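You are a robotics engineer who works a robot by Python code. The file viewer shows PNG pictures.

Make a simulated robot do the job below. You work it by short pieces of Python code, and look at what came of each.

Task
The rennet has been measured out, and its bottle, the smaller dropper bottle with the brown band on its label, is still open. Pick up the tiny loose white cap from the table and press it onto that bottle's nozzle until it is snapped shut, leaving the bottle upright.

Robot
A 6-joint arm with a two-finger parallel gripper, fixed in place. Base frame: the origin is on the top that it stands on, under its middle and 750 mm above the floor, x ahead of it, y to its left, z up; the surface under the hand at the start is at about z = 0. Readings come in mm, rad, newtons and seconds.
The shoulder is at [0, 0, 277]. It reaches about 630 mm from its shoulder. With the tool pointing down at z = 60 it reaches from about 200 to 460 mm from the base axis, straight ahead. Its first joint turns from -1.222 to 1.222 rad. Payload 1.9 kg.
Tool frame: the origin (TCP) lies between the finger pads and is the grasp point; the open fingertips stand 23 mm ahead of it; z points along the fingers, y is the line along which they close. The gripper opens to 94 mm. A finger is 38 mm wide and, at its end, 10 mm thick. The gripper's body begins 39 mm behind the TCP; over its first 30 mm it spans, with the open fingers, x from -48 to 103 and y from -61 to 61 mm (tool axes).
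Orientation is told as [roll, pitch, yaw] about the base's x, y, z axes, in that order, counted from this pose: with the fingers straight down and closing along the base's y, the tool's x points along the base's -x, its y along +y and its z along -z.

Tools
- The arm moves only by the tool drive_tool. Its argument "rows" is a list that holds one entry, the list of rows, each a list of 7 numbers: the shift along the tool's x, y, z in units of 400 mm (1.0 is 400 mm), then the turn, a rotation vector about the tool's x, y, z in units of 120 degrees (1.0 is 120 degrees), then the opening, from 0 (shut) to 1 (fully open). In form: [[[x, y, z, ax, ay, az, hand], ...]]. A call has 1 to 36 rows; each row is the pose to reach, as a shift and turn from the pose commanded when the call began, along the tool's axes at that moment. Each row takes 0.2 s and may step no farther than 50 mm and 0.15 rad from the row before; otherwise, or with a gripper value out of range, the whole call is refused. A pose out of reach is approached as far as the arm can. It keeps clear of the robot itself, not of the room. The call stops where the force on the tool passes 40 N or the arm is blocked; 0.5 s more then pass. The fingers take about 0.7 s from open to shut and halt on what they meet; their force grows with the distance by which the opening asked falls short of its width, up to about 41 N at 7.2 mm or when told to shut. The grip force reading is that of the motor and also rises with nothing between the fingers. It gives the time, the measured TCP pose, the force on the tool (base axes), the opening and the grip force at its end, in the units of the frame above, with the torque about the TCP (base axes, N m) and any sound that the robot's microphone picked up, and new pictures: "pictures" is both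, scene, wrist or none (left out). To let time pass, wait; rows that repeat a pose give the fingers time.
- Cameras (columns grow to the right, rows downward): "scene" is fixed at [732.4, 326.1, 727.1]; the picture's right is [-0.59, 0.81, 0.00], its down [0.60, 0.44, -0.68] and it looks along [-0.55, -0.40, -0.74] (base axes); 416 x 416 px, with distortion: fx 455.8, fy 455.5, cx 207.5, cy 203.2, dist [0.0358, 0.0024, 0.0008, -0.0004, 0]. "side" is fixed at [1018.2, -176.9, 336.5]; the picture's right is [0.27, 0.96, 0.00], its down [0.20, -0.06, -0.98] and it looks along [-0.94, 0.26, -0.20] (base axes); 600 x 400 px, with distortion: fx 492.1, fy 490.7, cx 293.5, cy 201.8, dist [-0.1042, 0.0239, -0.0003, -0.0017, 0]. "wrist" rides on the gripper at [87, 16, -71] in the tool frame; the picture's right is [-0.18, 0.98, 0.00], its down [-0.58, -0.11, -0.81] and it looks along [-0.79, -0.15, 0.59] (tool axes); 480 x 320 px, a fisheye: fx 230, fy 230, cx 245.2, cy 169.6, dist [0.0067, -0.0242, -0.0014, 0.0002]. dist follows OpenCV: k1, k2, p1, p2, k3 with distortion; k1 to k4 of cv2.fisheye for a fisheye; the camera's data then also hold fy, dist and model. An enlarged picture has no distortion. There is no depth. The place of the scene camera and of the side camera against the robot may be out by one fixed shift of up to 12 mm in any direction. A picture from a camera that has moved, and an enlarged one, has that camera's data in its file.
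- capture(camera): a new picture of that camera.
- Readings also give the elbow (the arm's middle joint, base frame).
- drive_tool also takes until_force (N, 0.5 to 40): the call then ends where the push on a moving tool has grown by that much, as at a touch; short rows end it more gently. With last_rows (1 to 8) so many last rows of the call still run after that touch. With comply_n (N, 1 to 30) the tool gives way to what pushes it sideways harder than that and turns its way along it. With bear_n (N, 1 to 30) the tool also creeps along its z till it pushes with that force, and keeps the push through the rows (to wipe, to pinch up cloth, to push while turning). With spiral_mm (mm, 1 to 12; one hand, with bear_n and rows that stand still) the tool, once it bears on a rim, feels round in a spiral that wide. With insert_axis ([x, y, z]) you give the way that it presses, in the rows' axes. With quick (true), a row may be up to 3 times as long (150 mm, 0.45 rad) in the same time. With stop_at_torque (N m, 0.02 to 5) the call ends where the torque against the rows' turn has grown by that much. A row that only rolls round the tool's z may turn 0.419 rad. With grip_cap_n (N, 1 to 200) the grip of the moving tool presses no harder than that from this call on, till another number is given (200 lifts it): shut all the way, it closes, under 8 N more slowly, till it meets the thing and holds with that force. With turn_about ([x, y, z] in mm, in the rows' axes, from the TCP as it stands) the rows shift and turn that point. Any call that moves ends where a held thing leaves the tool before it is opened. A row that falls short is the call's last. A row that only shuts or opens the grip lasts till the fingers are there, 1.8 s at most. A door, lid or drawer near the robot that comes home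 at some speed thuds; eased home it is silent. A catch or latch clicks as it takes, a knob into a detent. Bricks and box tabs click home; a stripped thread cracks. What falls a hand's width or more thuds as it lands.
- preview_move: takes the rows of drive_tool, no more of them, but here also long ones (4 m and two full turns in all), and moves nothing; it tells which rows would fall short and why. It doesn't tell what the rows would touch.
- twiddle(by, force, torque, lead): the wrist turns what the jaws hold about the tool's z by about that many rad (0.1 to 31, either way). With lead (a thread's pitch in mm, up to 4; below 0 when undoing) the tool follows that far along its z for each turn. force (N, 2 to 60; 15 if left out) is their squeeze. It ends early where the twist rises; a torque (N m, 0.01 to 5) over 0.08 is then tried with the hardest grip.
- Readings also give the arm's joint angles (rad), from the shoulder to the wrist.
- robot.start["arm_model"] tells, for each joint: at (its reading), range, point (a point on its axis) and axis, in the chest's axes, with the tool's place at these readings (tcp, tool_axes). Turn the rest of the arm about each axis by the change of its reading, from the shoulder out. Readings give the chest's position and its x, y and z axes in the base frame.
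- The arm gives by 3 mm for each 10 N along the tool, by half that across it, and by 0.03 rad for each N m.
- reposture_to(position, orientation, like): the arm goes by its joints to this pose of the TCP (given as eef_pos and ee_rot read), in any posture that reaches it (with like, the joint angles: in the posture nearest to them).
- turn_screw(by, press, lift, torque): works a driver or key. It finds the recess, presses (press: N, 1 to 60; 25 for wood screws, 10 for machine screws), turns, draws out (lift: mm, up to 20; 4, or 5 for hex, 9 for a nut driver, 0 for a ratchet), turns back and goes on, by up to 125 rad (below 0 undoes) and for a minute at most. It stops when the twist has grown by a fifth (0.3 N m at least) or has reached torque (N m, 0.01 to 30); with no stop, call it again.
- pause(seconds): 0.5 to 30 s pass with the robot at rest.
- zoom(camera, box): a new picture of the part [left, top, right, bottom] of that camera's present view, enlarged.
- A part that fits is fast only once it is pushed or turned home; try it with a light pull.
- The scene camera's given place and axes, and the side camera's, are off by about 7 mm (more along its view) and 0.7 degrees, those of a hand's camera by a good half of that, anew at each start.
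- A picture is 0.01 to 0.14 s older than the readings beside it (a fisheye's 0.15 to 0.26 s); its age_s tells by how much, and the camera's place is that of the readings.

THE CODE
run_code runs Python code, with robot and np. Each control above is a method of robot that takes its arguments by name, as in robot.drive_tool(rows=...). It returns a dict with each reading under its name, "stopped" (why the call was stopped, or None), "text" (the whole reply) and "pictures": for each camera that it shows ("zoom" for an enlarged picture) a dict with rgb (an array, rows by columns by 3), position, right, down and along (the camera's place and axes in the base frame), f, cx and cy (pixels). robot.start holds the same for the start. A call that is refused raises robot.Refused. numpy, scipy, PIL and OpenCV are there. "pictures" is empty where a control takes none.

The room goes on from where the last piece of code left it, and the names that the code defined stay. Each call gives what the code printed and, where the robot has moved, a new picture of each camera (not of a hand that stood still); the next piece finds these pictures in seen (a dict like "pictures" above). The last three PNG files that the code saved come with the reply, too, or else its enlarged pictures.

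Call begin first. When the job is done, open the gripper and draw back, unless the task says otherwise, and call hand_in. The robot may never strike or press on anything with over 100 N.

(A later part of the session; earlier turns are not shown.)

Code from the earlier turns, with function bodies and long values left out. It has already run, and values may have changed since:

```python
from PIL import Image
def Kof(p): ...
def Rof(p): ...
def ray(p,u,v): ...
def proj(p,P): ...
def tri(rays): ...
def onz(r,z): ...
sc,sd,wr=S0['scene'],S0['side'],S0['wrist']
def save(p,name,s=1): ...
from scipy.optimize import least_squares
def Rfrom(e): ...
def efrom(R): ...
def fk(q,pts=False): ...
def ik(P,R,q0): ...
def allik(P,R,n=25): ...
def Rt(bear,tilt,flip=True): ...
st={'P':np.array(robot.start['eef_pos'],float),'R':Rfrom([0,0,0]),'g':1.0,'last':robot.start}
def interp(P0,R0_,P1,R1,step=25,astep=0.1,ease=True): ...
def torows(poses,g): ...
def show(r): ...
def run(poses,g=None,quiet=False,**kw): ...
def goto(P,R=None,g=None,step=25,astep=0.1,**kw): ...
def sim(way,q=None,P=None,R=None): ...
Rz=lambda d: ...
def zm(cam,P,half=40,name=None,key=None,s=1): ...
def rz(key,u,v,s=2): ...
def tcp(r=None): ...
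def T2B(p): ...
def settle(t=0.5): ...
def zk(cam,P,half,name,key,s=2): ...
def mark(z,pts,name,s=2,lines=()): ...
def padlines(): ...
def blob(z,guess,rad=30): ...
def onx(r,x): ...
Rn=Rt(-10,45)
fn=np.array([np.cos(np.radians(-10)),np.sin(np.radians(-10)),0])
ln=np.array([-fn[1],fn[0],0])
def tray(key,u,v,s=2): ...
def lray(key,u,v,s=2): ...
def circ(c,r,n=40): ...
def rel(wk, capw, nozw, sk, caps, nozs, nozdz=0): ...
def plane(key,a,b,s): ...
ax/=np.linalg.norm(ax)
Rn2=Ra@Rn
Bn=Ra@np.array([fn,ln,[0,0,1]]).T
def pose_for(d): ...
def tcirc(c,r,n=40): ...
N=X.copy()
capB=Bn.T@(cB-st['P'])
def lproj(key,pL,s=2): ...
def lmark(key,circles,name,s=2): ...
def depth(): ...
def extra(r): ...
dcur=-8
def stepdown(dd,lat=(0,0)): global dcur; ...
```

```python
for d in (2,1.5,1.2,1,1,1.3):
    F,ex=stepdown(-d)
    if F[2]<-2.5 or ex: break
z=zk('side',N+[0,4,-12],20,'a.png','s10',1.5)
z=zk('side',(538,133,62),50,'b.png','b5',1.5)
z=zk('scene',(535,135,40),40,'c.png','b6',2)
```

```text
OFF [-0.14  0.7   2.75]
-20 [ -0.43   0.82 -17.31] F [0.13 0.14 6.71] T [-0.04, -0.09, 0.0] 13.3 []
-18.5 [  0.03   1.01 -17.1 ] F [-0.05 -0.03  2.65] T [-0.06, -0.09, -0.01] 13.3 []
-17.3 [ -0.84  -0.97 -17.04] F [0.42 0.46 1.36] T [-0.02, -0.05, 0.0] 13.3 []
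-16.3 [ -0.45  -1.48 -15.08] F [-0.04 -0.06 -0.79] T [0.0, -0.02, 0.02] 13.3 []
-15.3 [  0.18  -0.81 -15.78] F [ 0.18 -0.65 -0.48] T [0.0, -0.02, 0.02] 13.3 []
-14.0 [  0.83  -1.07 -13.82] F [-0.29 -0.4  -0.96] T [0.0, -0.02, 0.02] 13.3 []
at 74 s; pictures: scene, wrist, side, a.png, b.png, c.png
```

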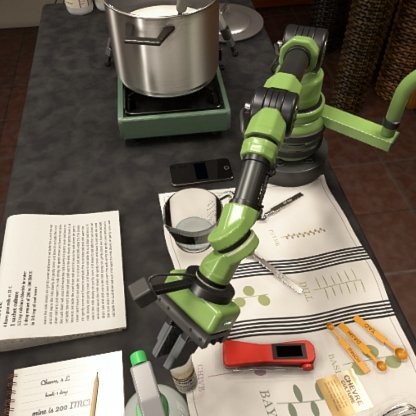

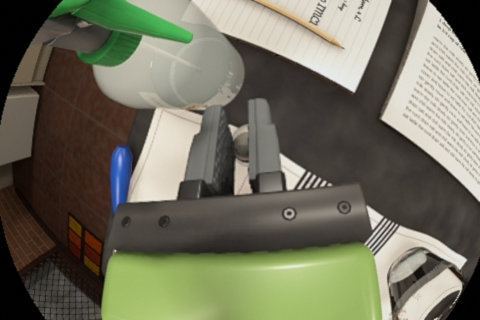

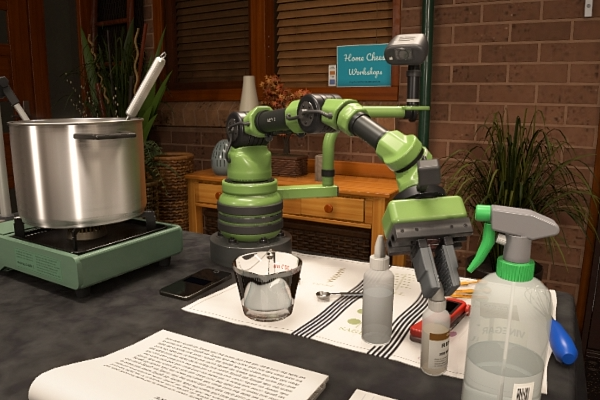

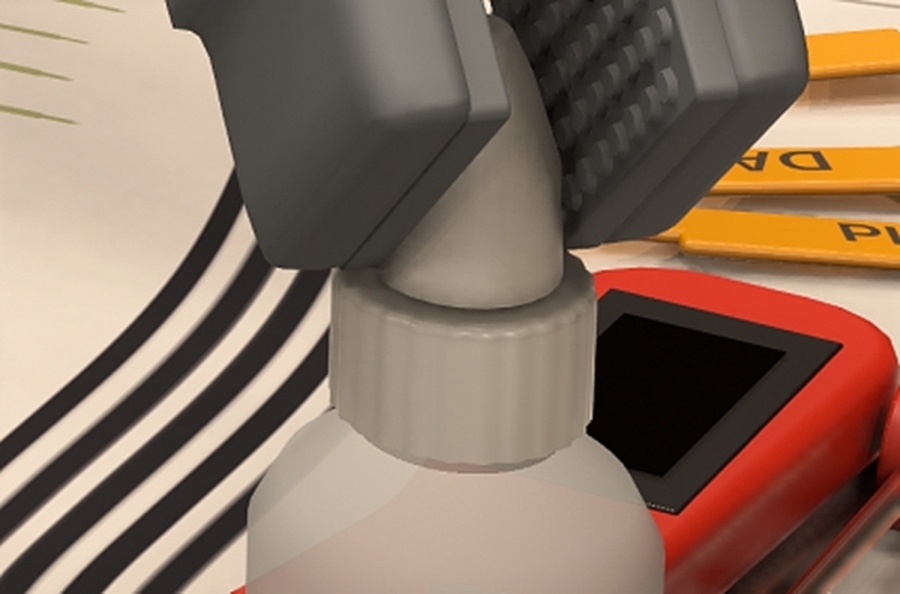

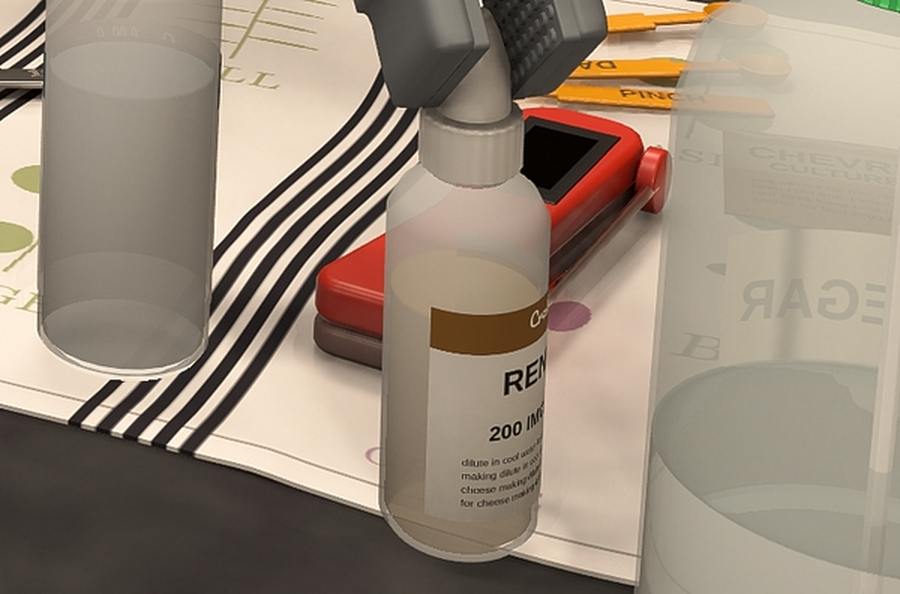

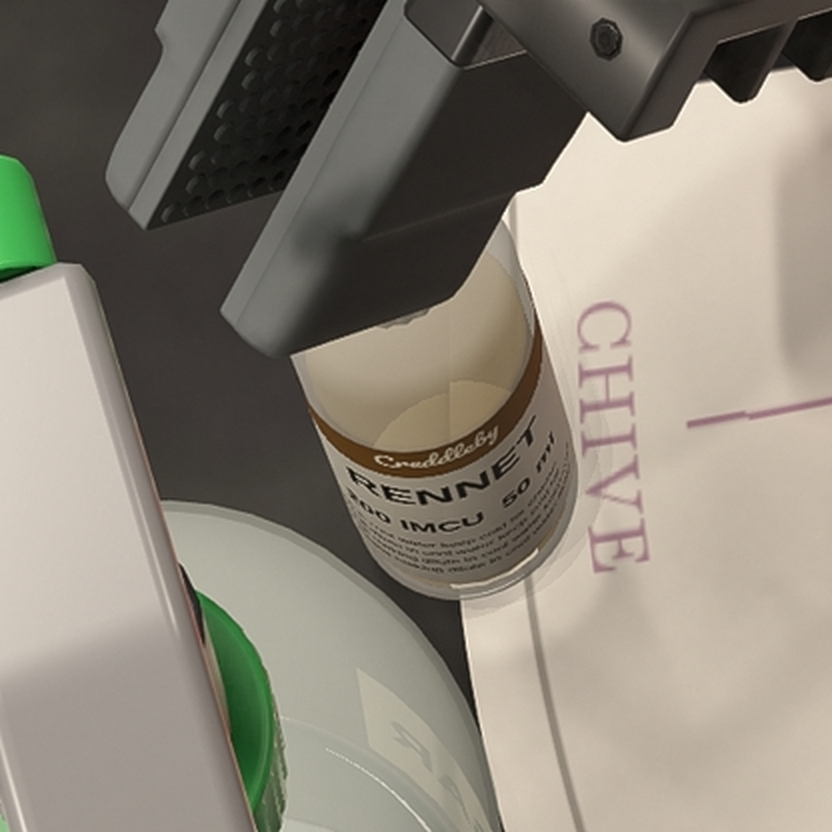

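```python
E=[onz(rz('b1',*p,2.4),3) for p in [(541,230),(550,530),(568,880),(580,995)]]; Bc=onz(rz('b1',576,712,2.4),4)
print(E,Bc)
t=E[-1]-E[0]; t/=np.linalg.norm(t); n=np.array([t[1],-t[0],0]); print('normal',n,'centre off edge',(Bc-E[1])@n,(Bc-E[2])@n)
capW=st['P']+Bn@capB; base=capW-100*ax
print(capW,base)
B0=np.array([fn,ln,[0,0,1]]).T
newcap=base+21*n+[0,0,100]; newcap[2]=capW[2]+1
Pn=newcap-B0@capB; print(st['P'],Pn)
sim([(Pn,Rn),(Pn-[0,0,8],Rn)])
run(interp(st['P'],st['R'],st['P']+[0,0,1.5],st['R'],1),quiet=True)
r=goto(Pn,Rn,step=1.5,astep=0.008,until_force=3); show(settle())
z=zk('side',(545,125,62),50,'b.png','b7',1.5)
z=zk('scene',(540,125,40),40,'c.png','b8',2)
```

```text
[array([490.5 , 102.67,   3.  ]), array([515.22, 123.22,   3.  ]), array([541.89, 146.35,   3.  ]), array([549.93, 154.11,   3.  ])] [528.6  137.06   4.  ]
normal [ 0.65 -0.76  0.  ] centre off edge -1.704499676736944 -1.6681306472190394
[543.19 129.33 102.8 ] [537.79 135.84   3.16]
[540.16 125.51 133.83] [546.83 118.15 134.8 ]
[546.83 118.15 134.8 ] [-0.31  1.35  0.    0.62 -0.85  0.64 -2.34] maxstep 0.07 err 0.0 min|q6| 0.64
[546.83 118.15 126.8 ] [-0.31  1.37  0.    0.61 -0.86  0.63 -2.33] maxstep 0.02 err 0.0 min|q6| 0.63
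{'time_s': 77.8, 'eef_pos': [546.6, 118.4, 134.9], 'ee_rot': [-0.002, 0.785, 2.961], 'force': [-0.2, 0.5, -1.5], 'wrist_torque': [0.05, -0.03, -0.02], 'width': 13.3, 'grip_force': 23.8, 'joint angles': [-0.311, 1.353, 0.0, 0.614, -0.843, 0.646, -2.346], 'stopped': None}
  > joints allow a turn about the tool's z of: [5.236, -0.698]
{'time_s': 78.4, 'eef_pos': [546.5, 118.4, 134.9], 'ee_rot': [-0.002, 0.785, 2.961], 'force': [0.0, 0.0, -0.3], 'wrist_torque': [0.0, -0.02, -0.03], 'width': 13.3, 'grip_force': 24.0, 'joint angles': [-0.311, 1.351, 0.0, 0.618, -0.846, 0.644, -2.342], 'stopped': None}
  > mean force: [0.2, 0.13, -0.83]
at 78 s; pictures: scene, wrist, side, b.png, c.png
```

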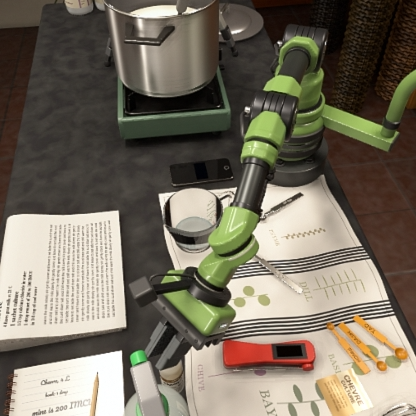

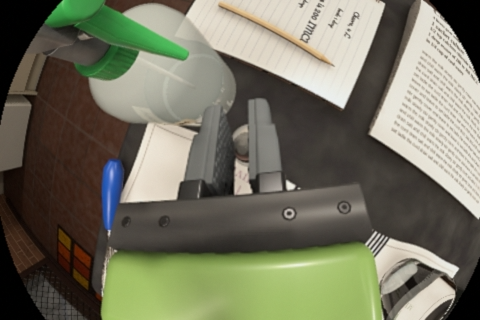

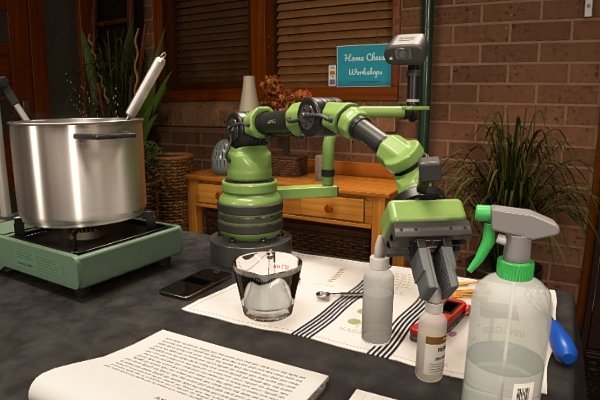

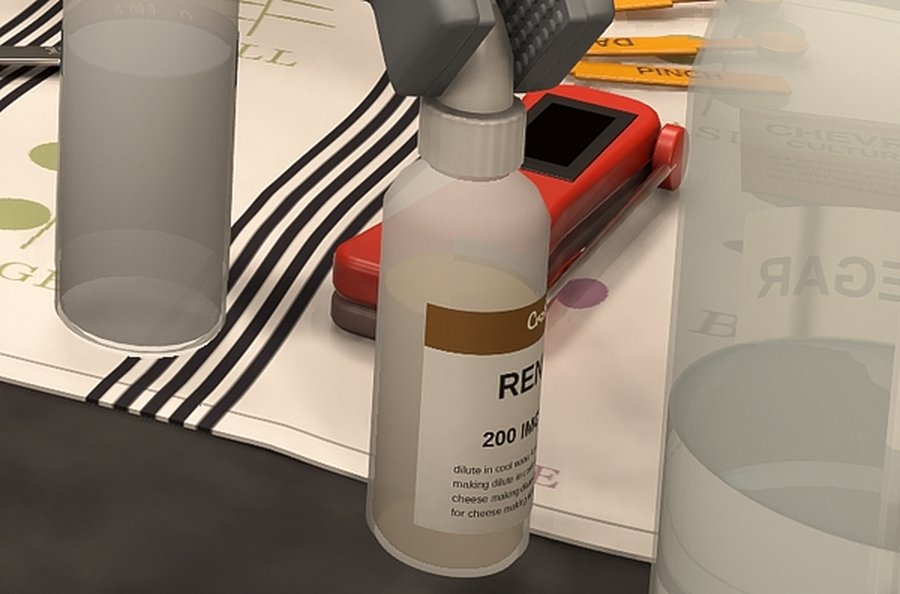

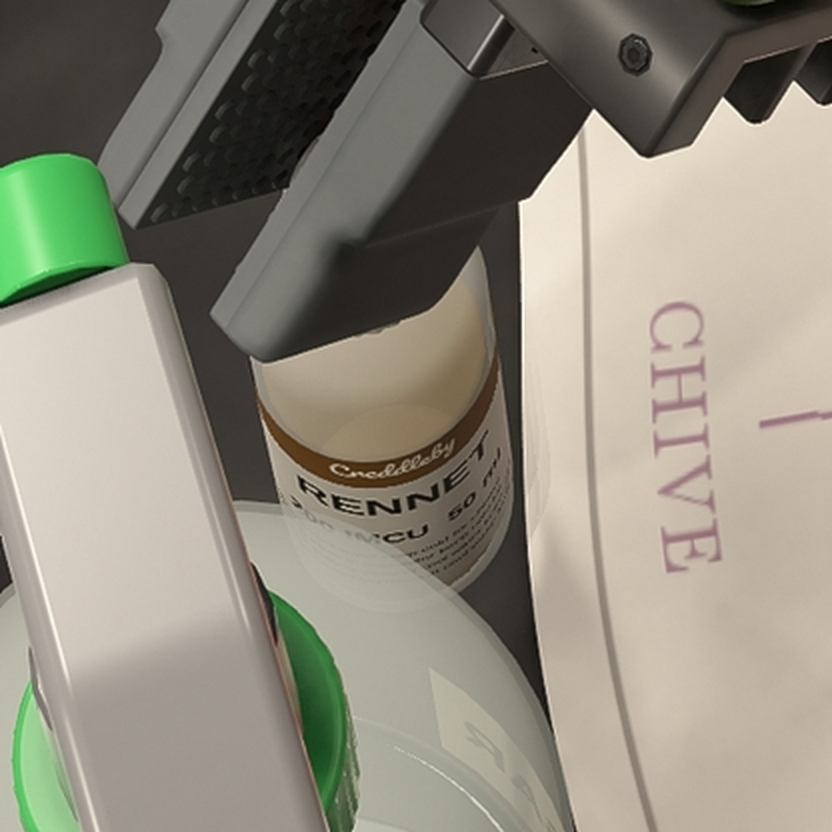

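```python
def dz(d):
    r=run([(st['P']+[0,0,d],Rn)],quiet=True); ex=extra(r); r=settle(); ex+=extra(r)
    F=np.array(r['mean force']); print(st['P'],r['eef_pos'],F,r['wrist_torque'],ex); return F
ztouch=None
for i in range(13):
    F=dz(-1)
    if ztouch is None and F[2]>0.6: ztouch=st['P'][2]
    if F[2]>8 or np.hypot(*F[:2])>3: break
print('touch',ztouch)
for i in range(8):
    F=dz(1)
    if F[2]<1.5: break
z=zk('side',(550,120,62),50,'b.png','b9',1.5)
```

```text
[546.83 118.15 133.8 ] [547.0, 118.6, 134.2] [-0.06 -0.25 -0.56] [0.02, 0.0, -0.04] []
[546.83 118.15 132.8 ] [547.0, 118.6, 134.2] [ 0.07 -0.58 -0.5 ] [0.01, 0.02, 0.0] []
[546.83 118.15 131.8 ] [546.5, 117.1, 132.3] [ 0.02 -0.07 -0.56] [0.0, -0.01, 0.03] []
[546.83 118.15 130.8 ] [546.9, 118.4, 131.0] [ 0.12  0.11 -0.47] [0.01, 0.02, -0.01] []
[546.83 118.15 129.8 ] [546.4, 117.4, 130.1] [ 0.3  -0.05  0.06] [-0.02, 0.02, -0.02] []
[546.83 118.15 128.8 ] [546.4, 117.5, 130.1] [-0.5   0.13  2.45] [0.01, 0.03, -0.01] []
[546.83 118.15 127.8 ] [546.5, 117.6, 130.1] [-1.   -0.41  4.4 ] [-0.03, 0.05, 0.0] []
OFF [ 0.17 -0.75  3.3 ]
[546.83 118.15 126.8 ] [547.8, 117.9, 131.5] [-1.44 -0.36  6.73] [-0.02, 0.05, -0.04] []
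OFF [ 1.07 -0.15  5.7 ]
[546.83 118.15 125.8 ] [547.3, 118.1, 131.4] [-1.24 -0.17  8.82] [-0.02, 0.06, 0.03] []
touch 128.80440694596803
OFF [0.17 0.75 3.4 ]
[546.83 118.15 126.8 ] [547.0, 118.9, 130.2] [-0.24  0.06  6.8 ] [0.0, 0.04, 0.02] []
OFF [0.37 0.85 2.4 ]
[546.83 118.15 127.8 ] [547.2, 119.1, 130.2] [-0.5  -0.19  4.51] [0.01, -0.03, -0.03] []
[546.83 118.15 128.8 ] [547.3, 119.1, 130.2] [-0.16 -0.44  2.4 ] [-0.06, -0.02, 0.01] []
[546.83 118.15 129.8 ] [546.6, 118.5, 130.3] [ 0.74 -0.06  0.32] [0.02, -0.05, -0.03] []
at 91 s; pictures: scene, wrist, side, b.png
```

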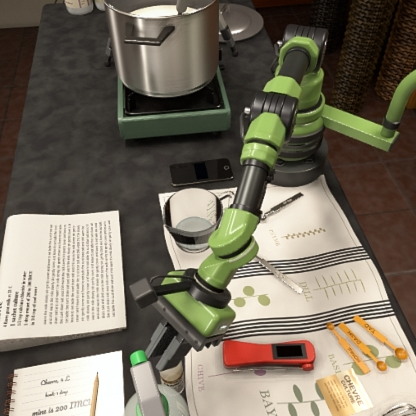

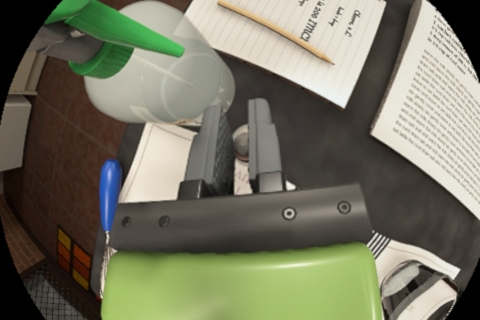

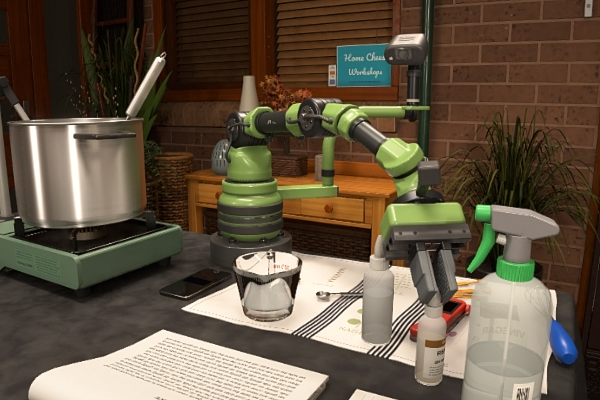

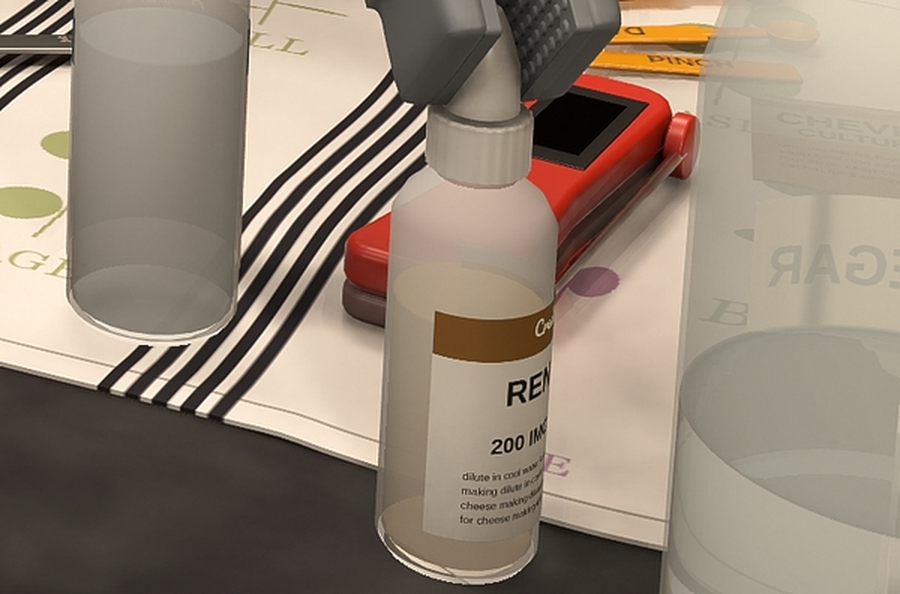

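```python
pts=np.array([onz(rz('n1',*p),3)[:2] for p in [(484,205),(455,315),(380,420),(262,466),(170,445)]])
s=least_squares(lambda x:np.hypot(*(pts-x[:2]).T)-x[2],[620,160,40]); print('spray base',s.x)
cor=(st['P']+Rn@np.array([19,-(13+10),23]))[:2]; gap=np.hypot(*(cor-s.x[:2]))-s.x[2]; print('finger corner',cor,'gap',gap)
if gap>6:
    r=run([(st['P'],Rn)]*3,g=0.27)
    show(settle())
    z=zk('side',(550,120,62),50,'b.png','b10',1.5)
```

```text
spray base [628.44 164.99  41.25]
finger corner [580.07 135.65] gap 15.319379751141206
{'time_s': 91.6, 'eef_pos': [546.6, 118.5, 130.2], 'ee_rot': [-0.003, 0.785, 2.963], 'force': [-0.2, 0.0, -0.7], 'wrist_torque': [0.01, 0.0, -0.03], 'width': 25.7, 'grip_force': 0.0, 'joint angles': [-0.311, 1.358, 0.0, 0.628, -0.859, 0.628, -2.32], 'stopped': None}
  > mean force: [0.28, 0.09, 0.2]
  > joints allow a turn about the tool's z of: [5.236, -0.698]
{'time_s': 92.1, 'eef_pos': [546.6, 118.5, 130.2], 'ee_rot': [-0.003, 0.785, 2.963], 'force': [0.1, 0.2, 0.2], 'wrist_torque': [0.0, -0.01, -0.02], 'width': 25.7, 'grip_force': 0.1, 'joint angles': [-0.311, 1.358, 0.0, 0.628, -0.859, 0.628, -2.32], 'stopped': None}
  > mean force: [-0.01, 0.14, -0.05]
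at 92 s; pictures: scene, wrist, side, b.png
```

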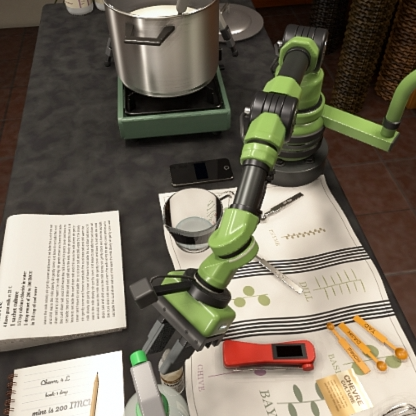

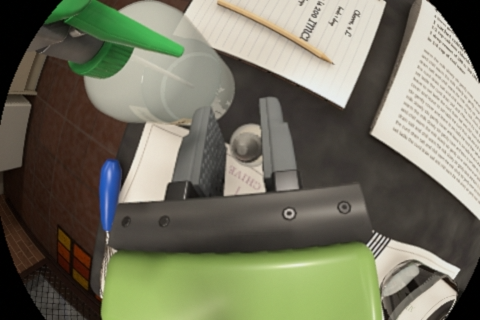

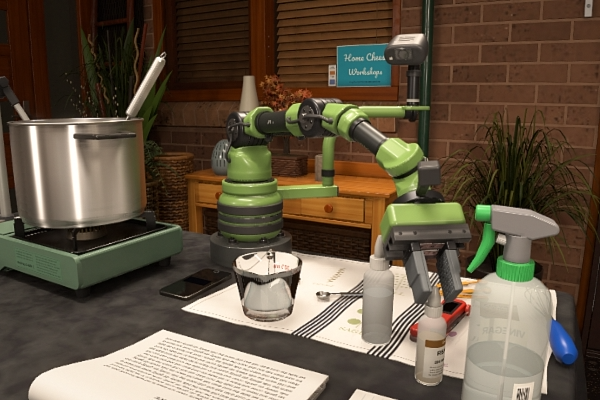

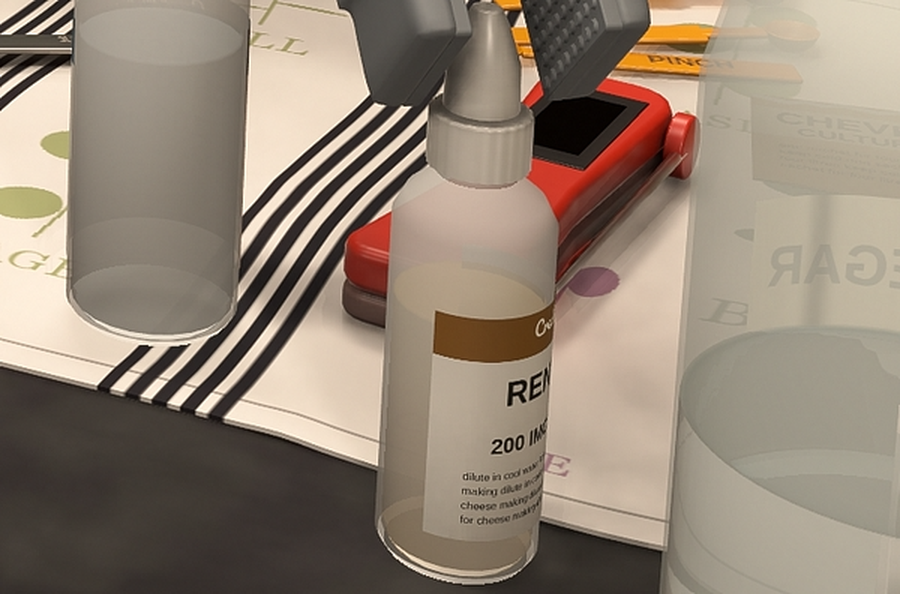

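```python
goto(st['P']-14*fn+[0,0,35],Rn,step=4,quiet=True)
goto((495,128,235),Rn,step=12,quiet=True)
goto((420,125,290),Rt(-10,40),step=20,quiet=True)
run([(st['P'],st['R'])]*3,g=1.0,grip_cap_n=200)
settle(2)
z=zk('side',(549,121,105),22,'a.png','e1',1.5)
z=zk('scene',(543,122,65),40,'b.png','e2',2)
a=robot.capture(camera='scene')['pictures']['scene']['rgb']; b=robot.capture(camera='side')['pictures']['side']['rgb']
da=np.abs(a.astype(int)-sc['rgb']).max(2); db=np.abs(b.astype(int)-sd['rgb']).max(2)
im=np.zeros((416,1016),np.uint8); im[:,:416]=np.clip(da*2,0,255); im[:400,416:]=np.clip(db*2,0,255); Image.fromarray(im).save('c.png')
```

```text
{'time_s': 99.2, 'eef_pos': [419.5, 123.8, 291.2], 'ee_rot': [-0.003, 0.698, 2.966], 'force': [0.3, -0.6, 0.3], 'wrist_torque': [0.01, 0.02, -0.02], 'width': 93.6, 'grip_force': 0.1, 'joint angles': [-0.428, 0.536, 0.0, 1.492, -0.862, 0.721, -2.264], 'stopped': None}
  > mean force: [0.02, 0.17, 0.14]
  > joints allow a turn about the tool's z of: [5.236, -0.698]
at 101 s; pictures: scene, wrist, side, a.png, b.png, c.png
```

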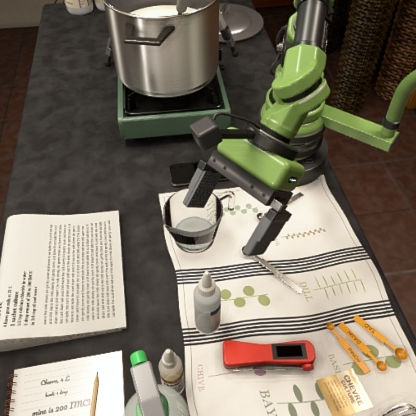

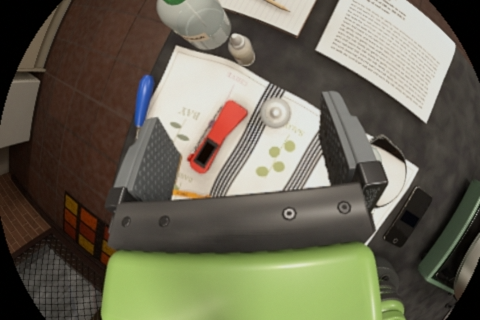

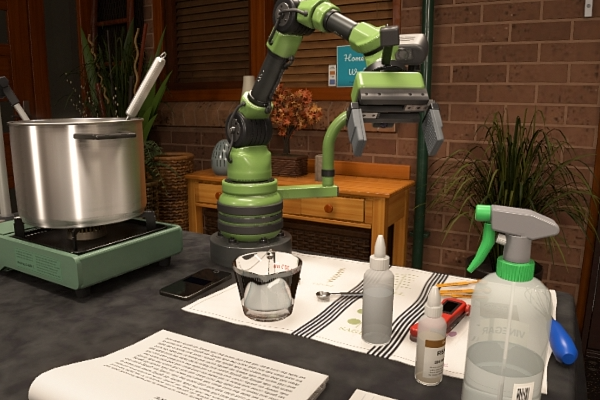

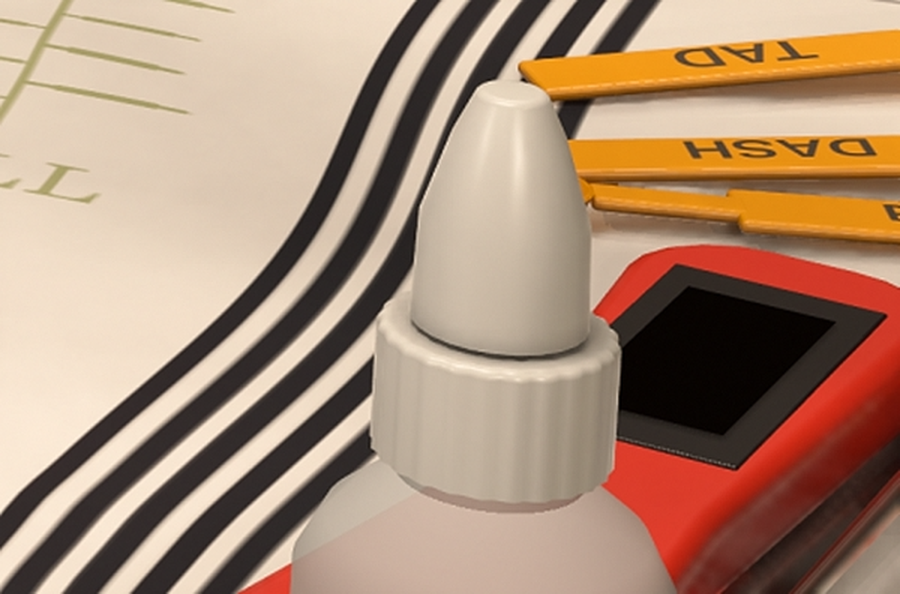

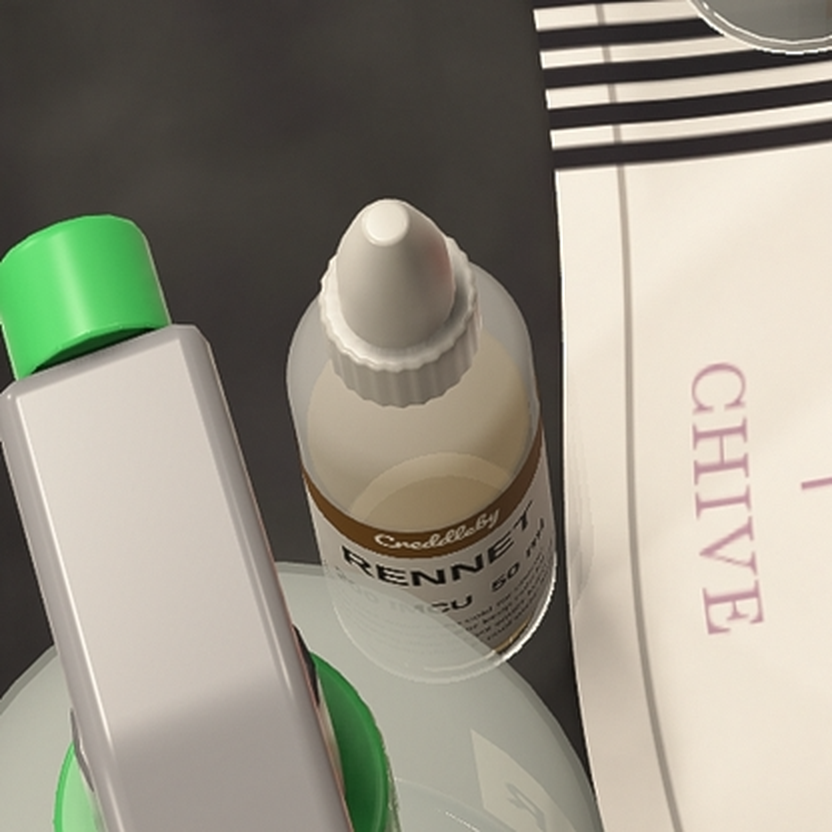

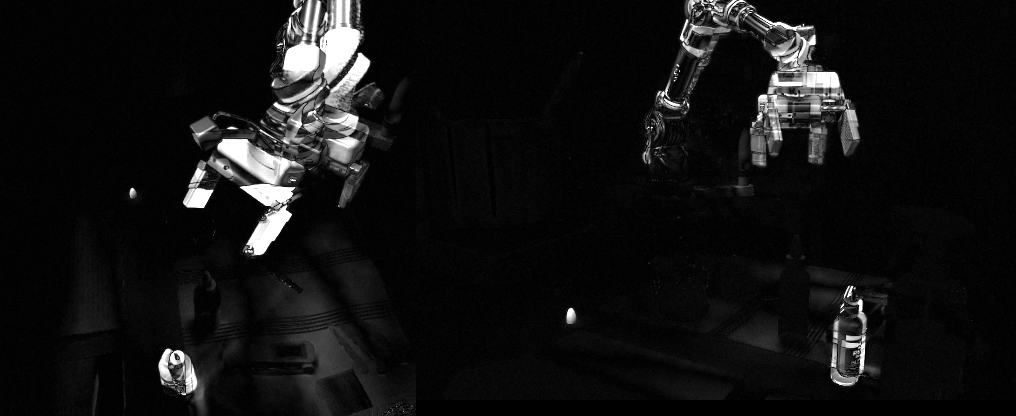

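Request:
hand_in()

```text
Handed in.
```

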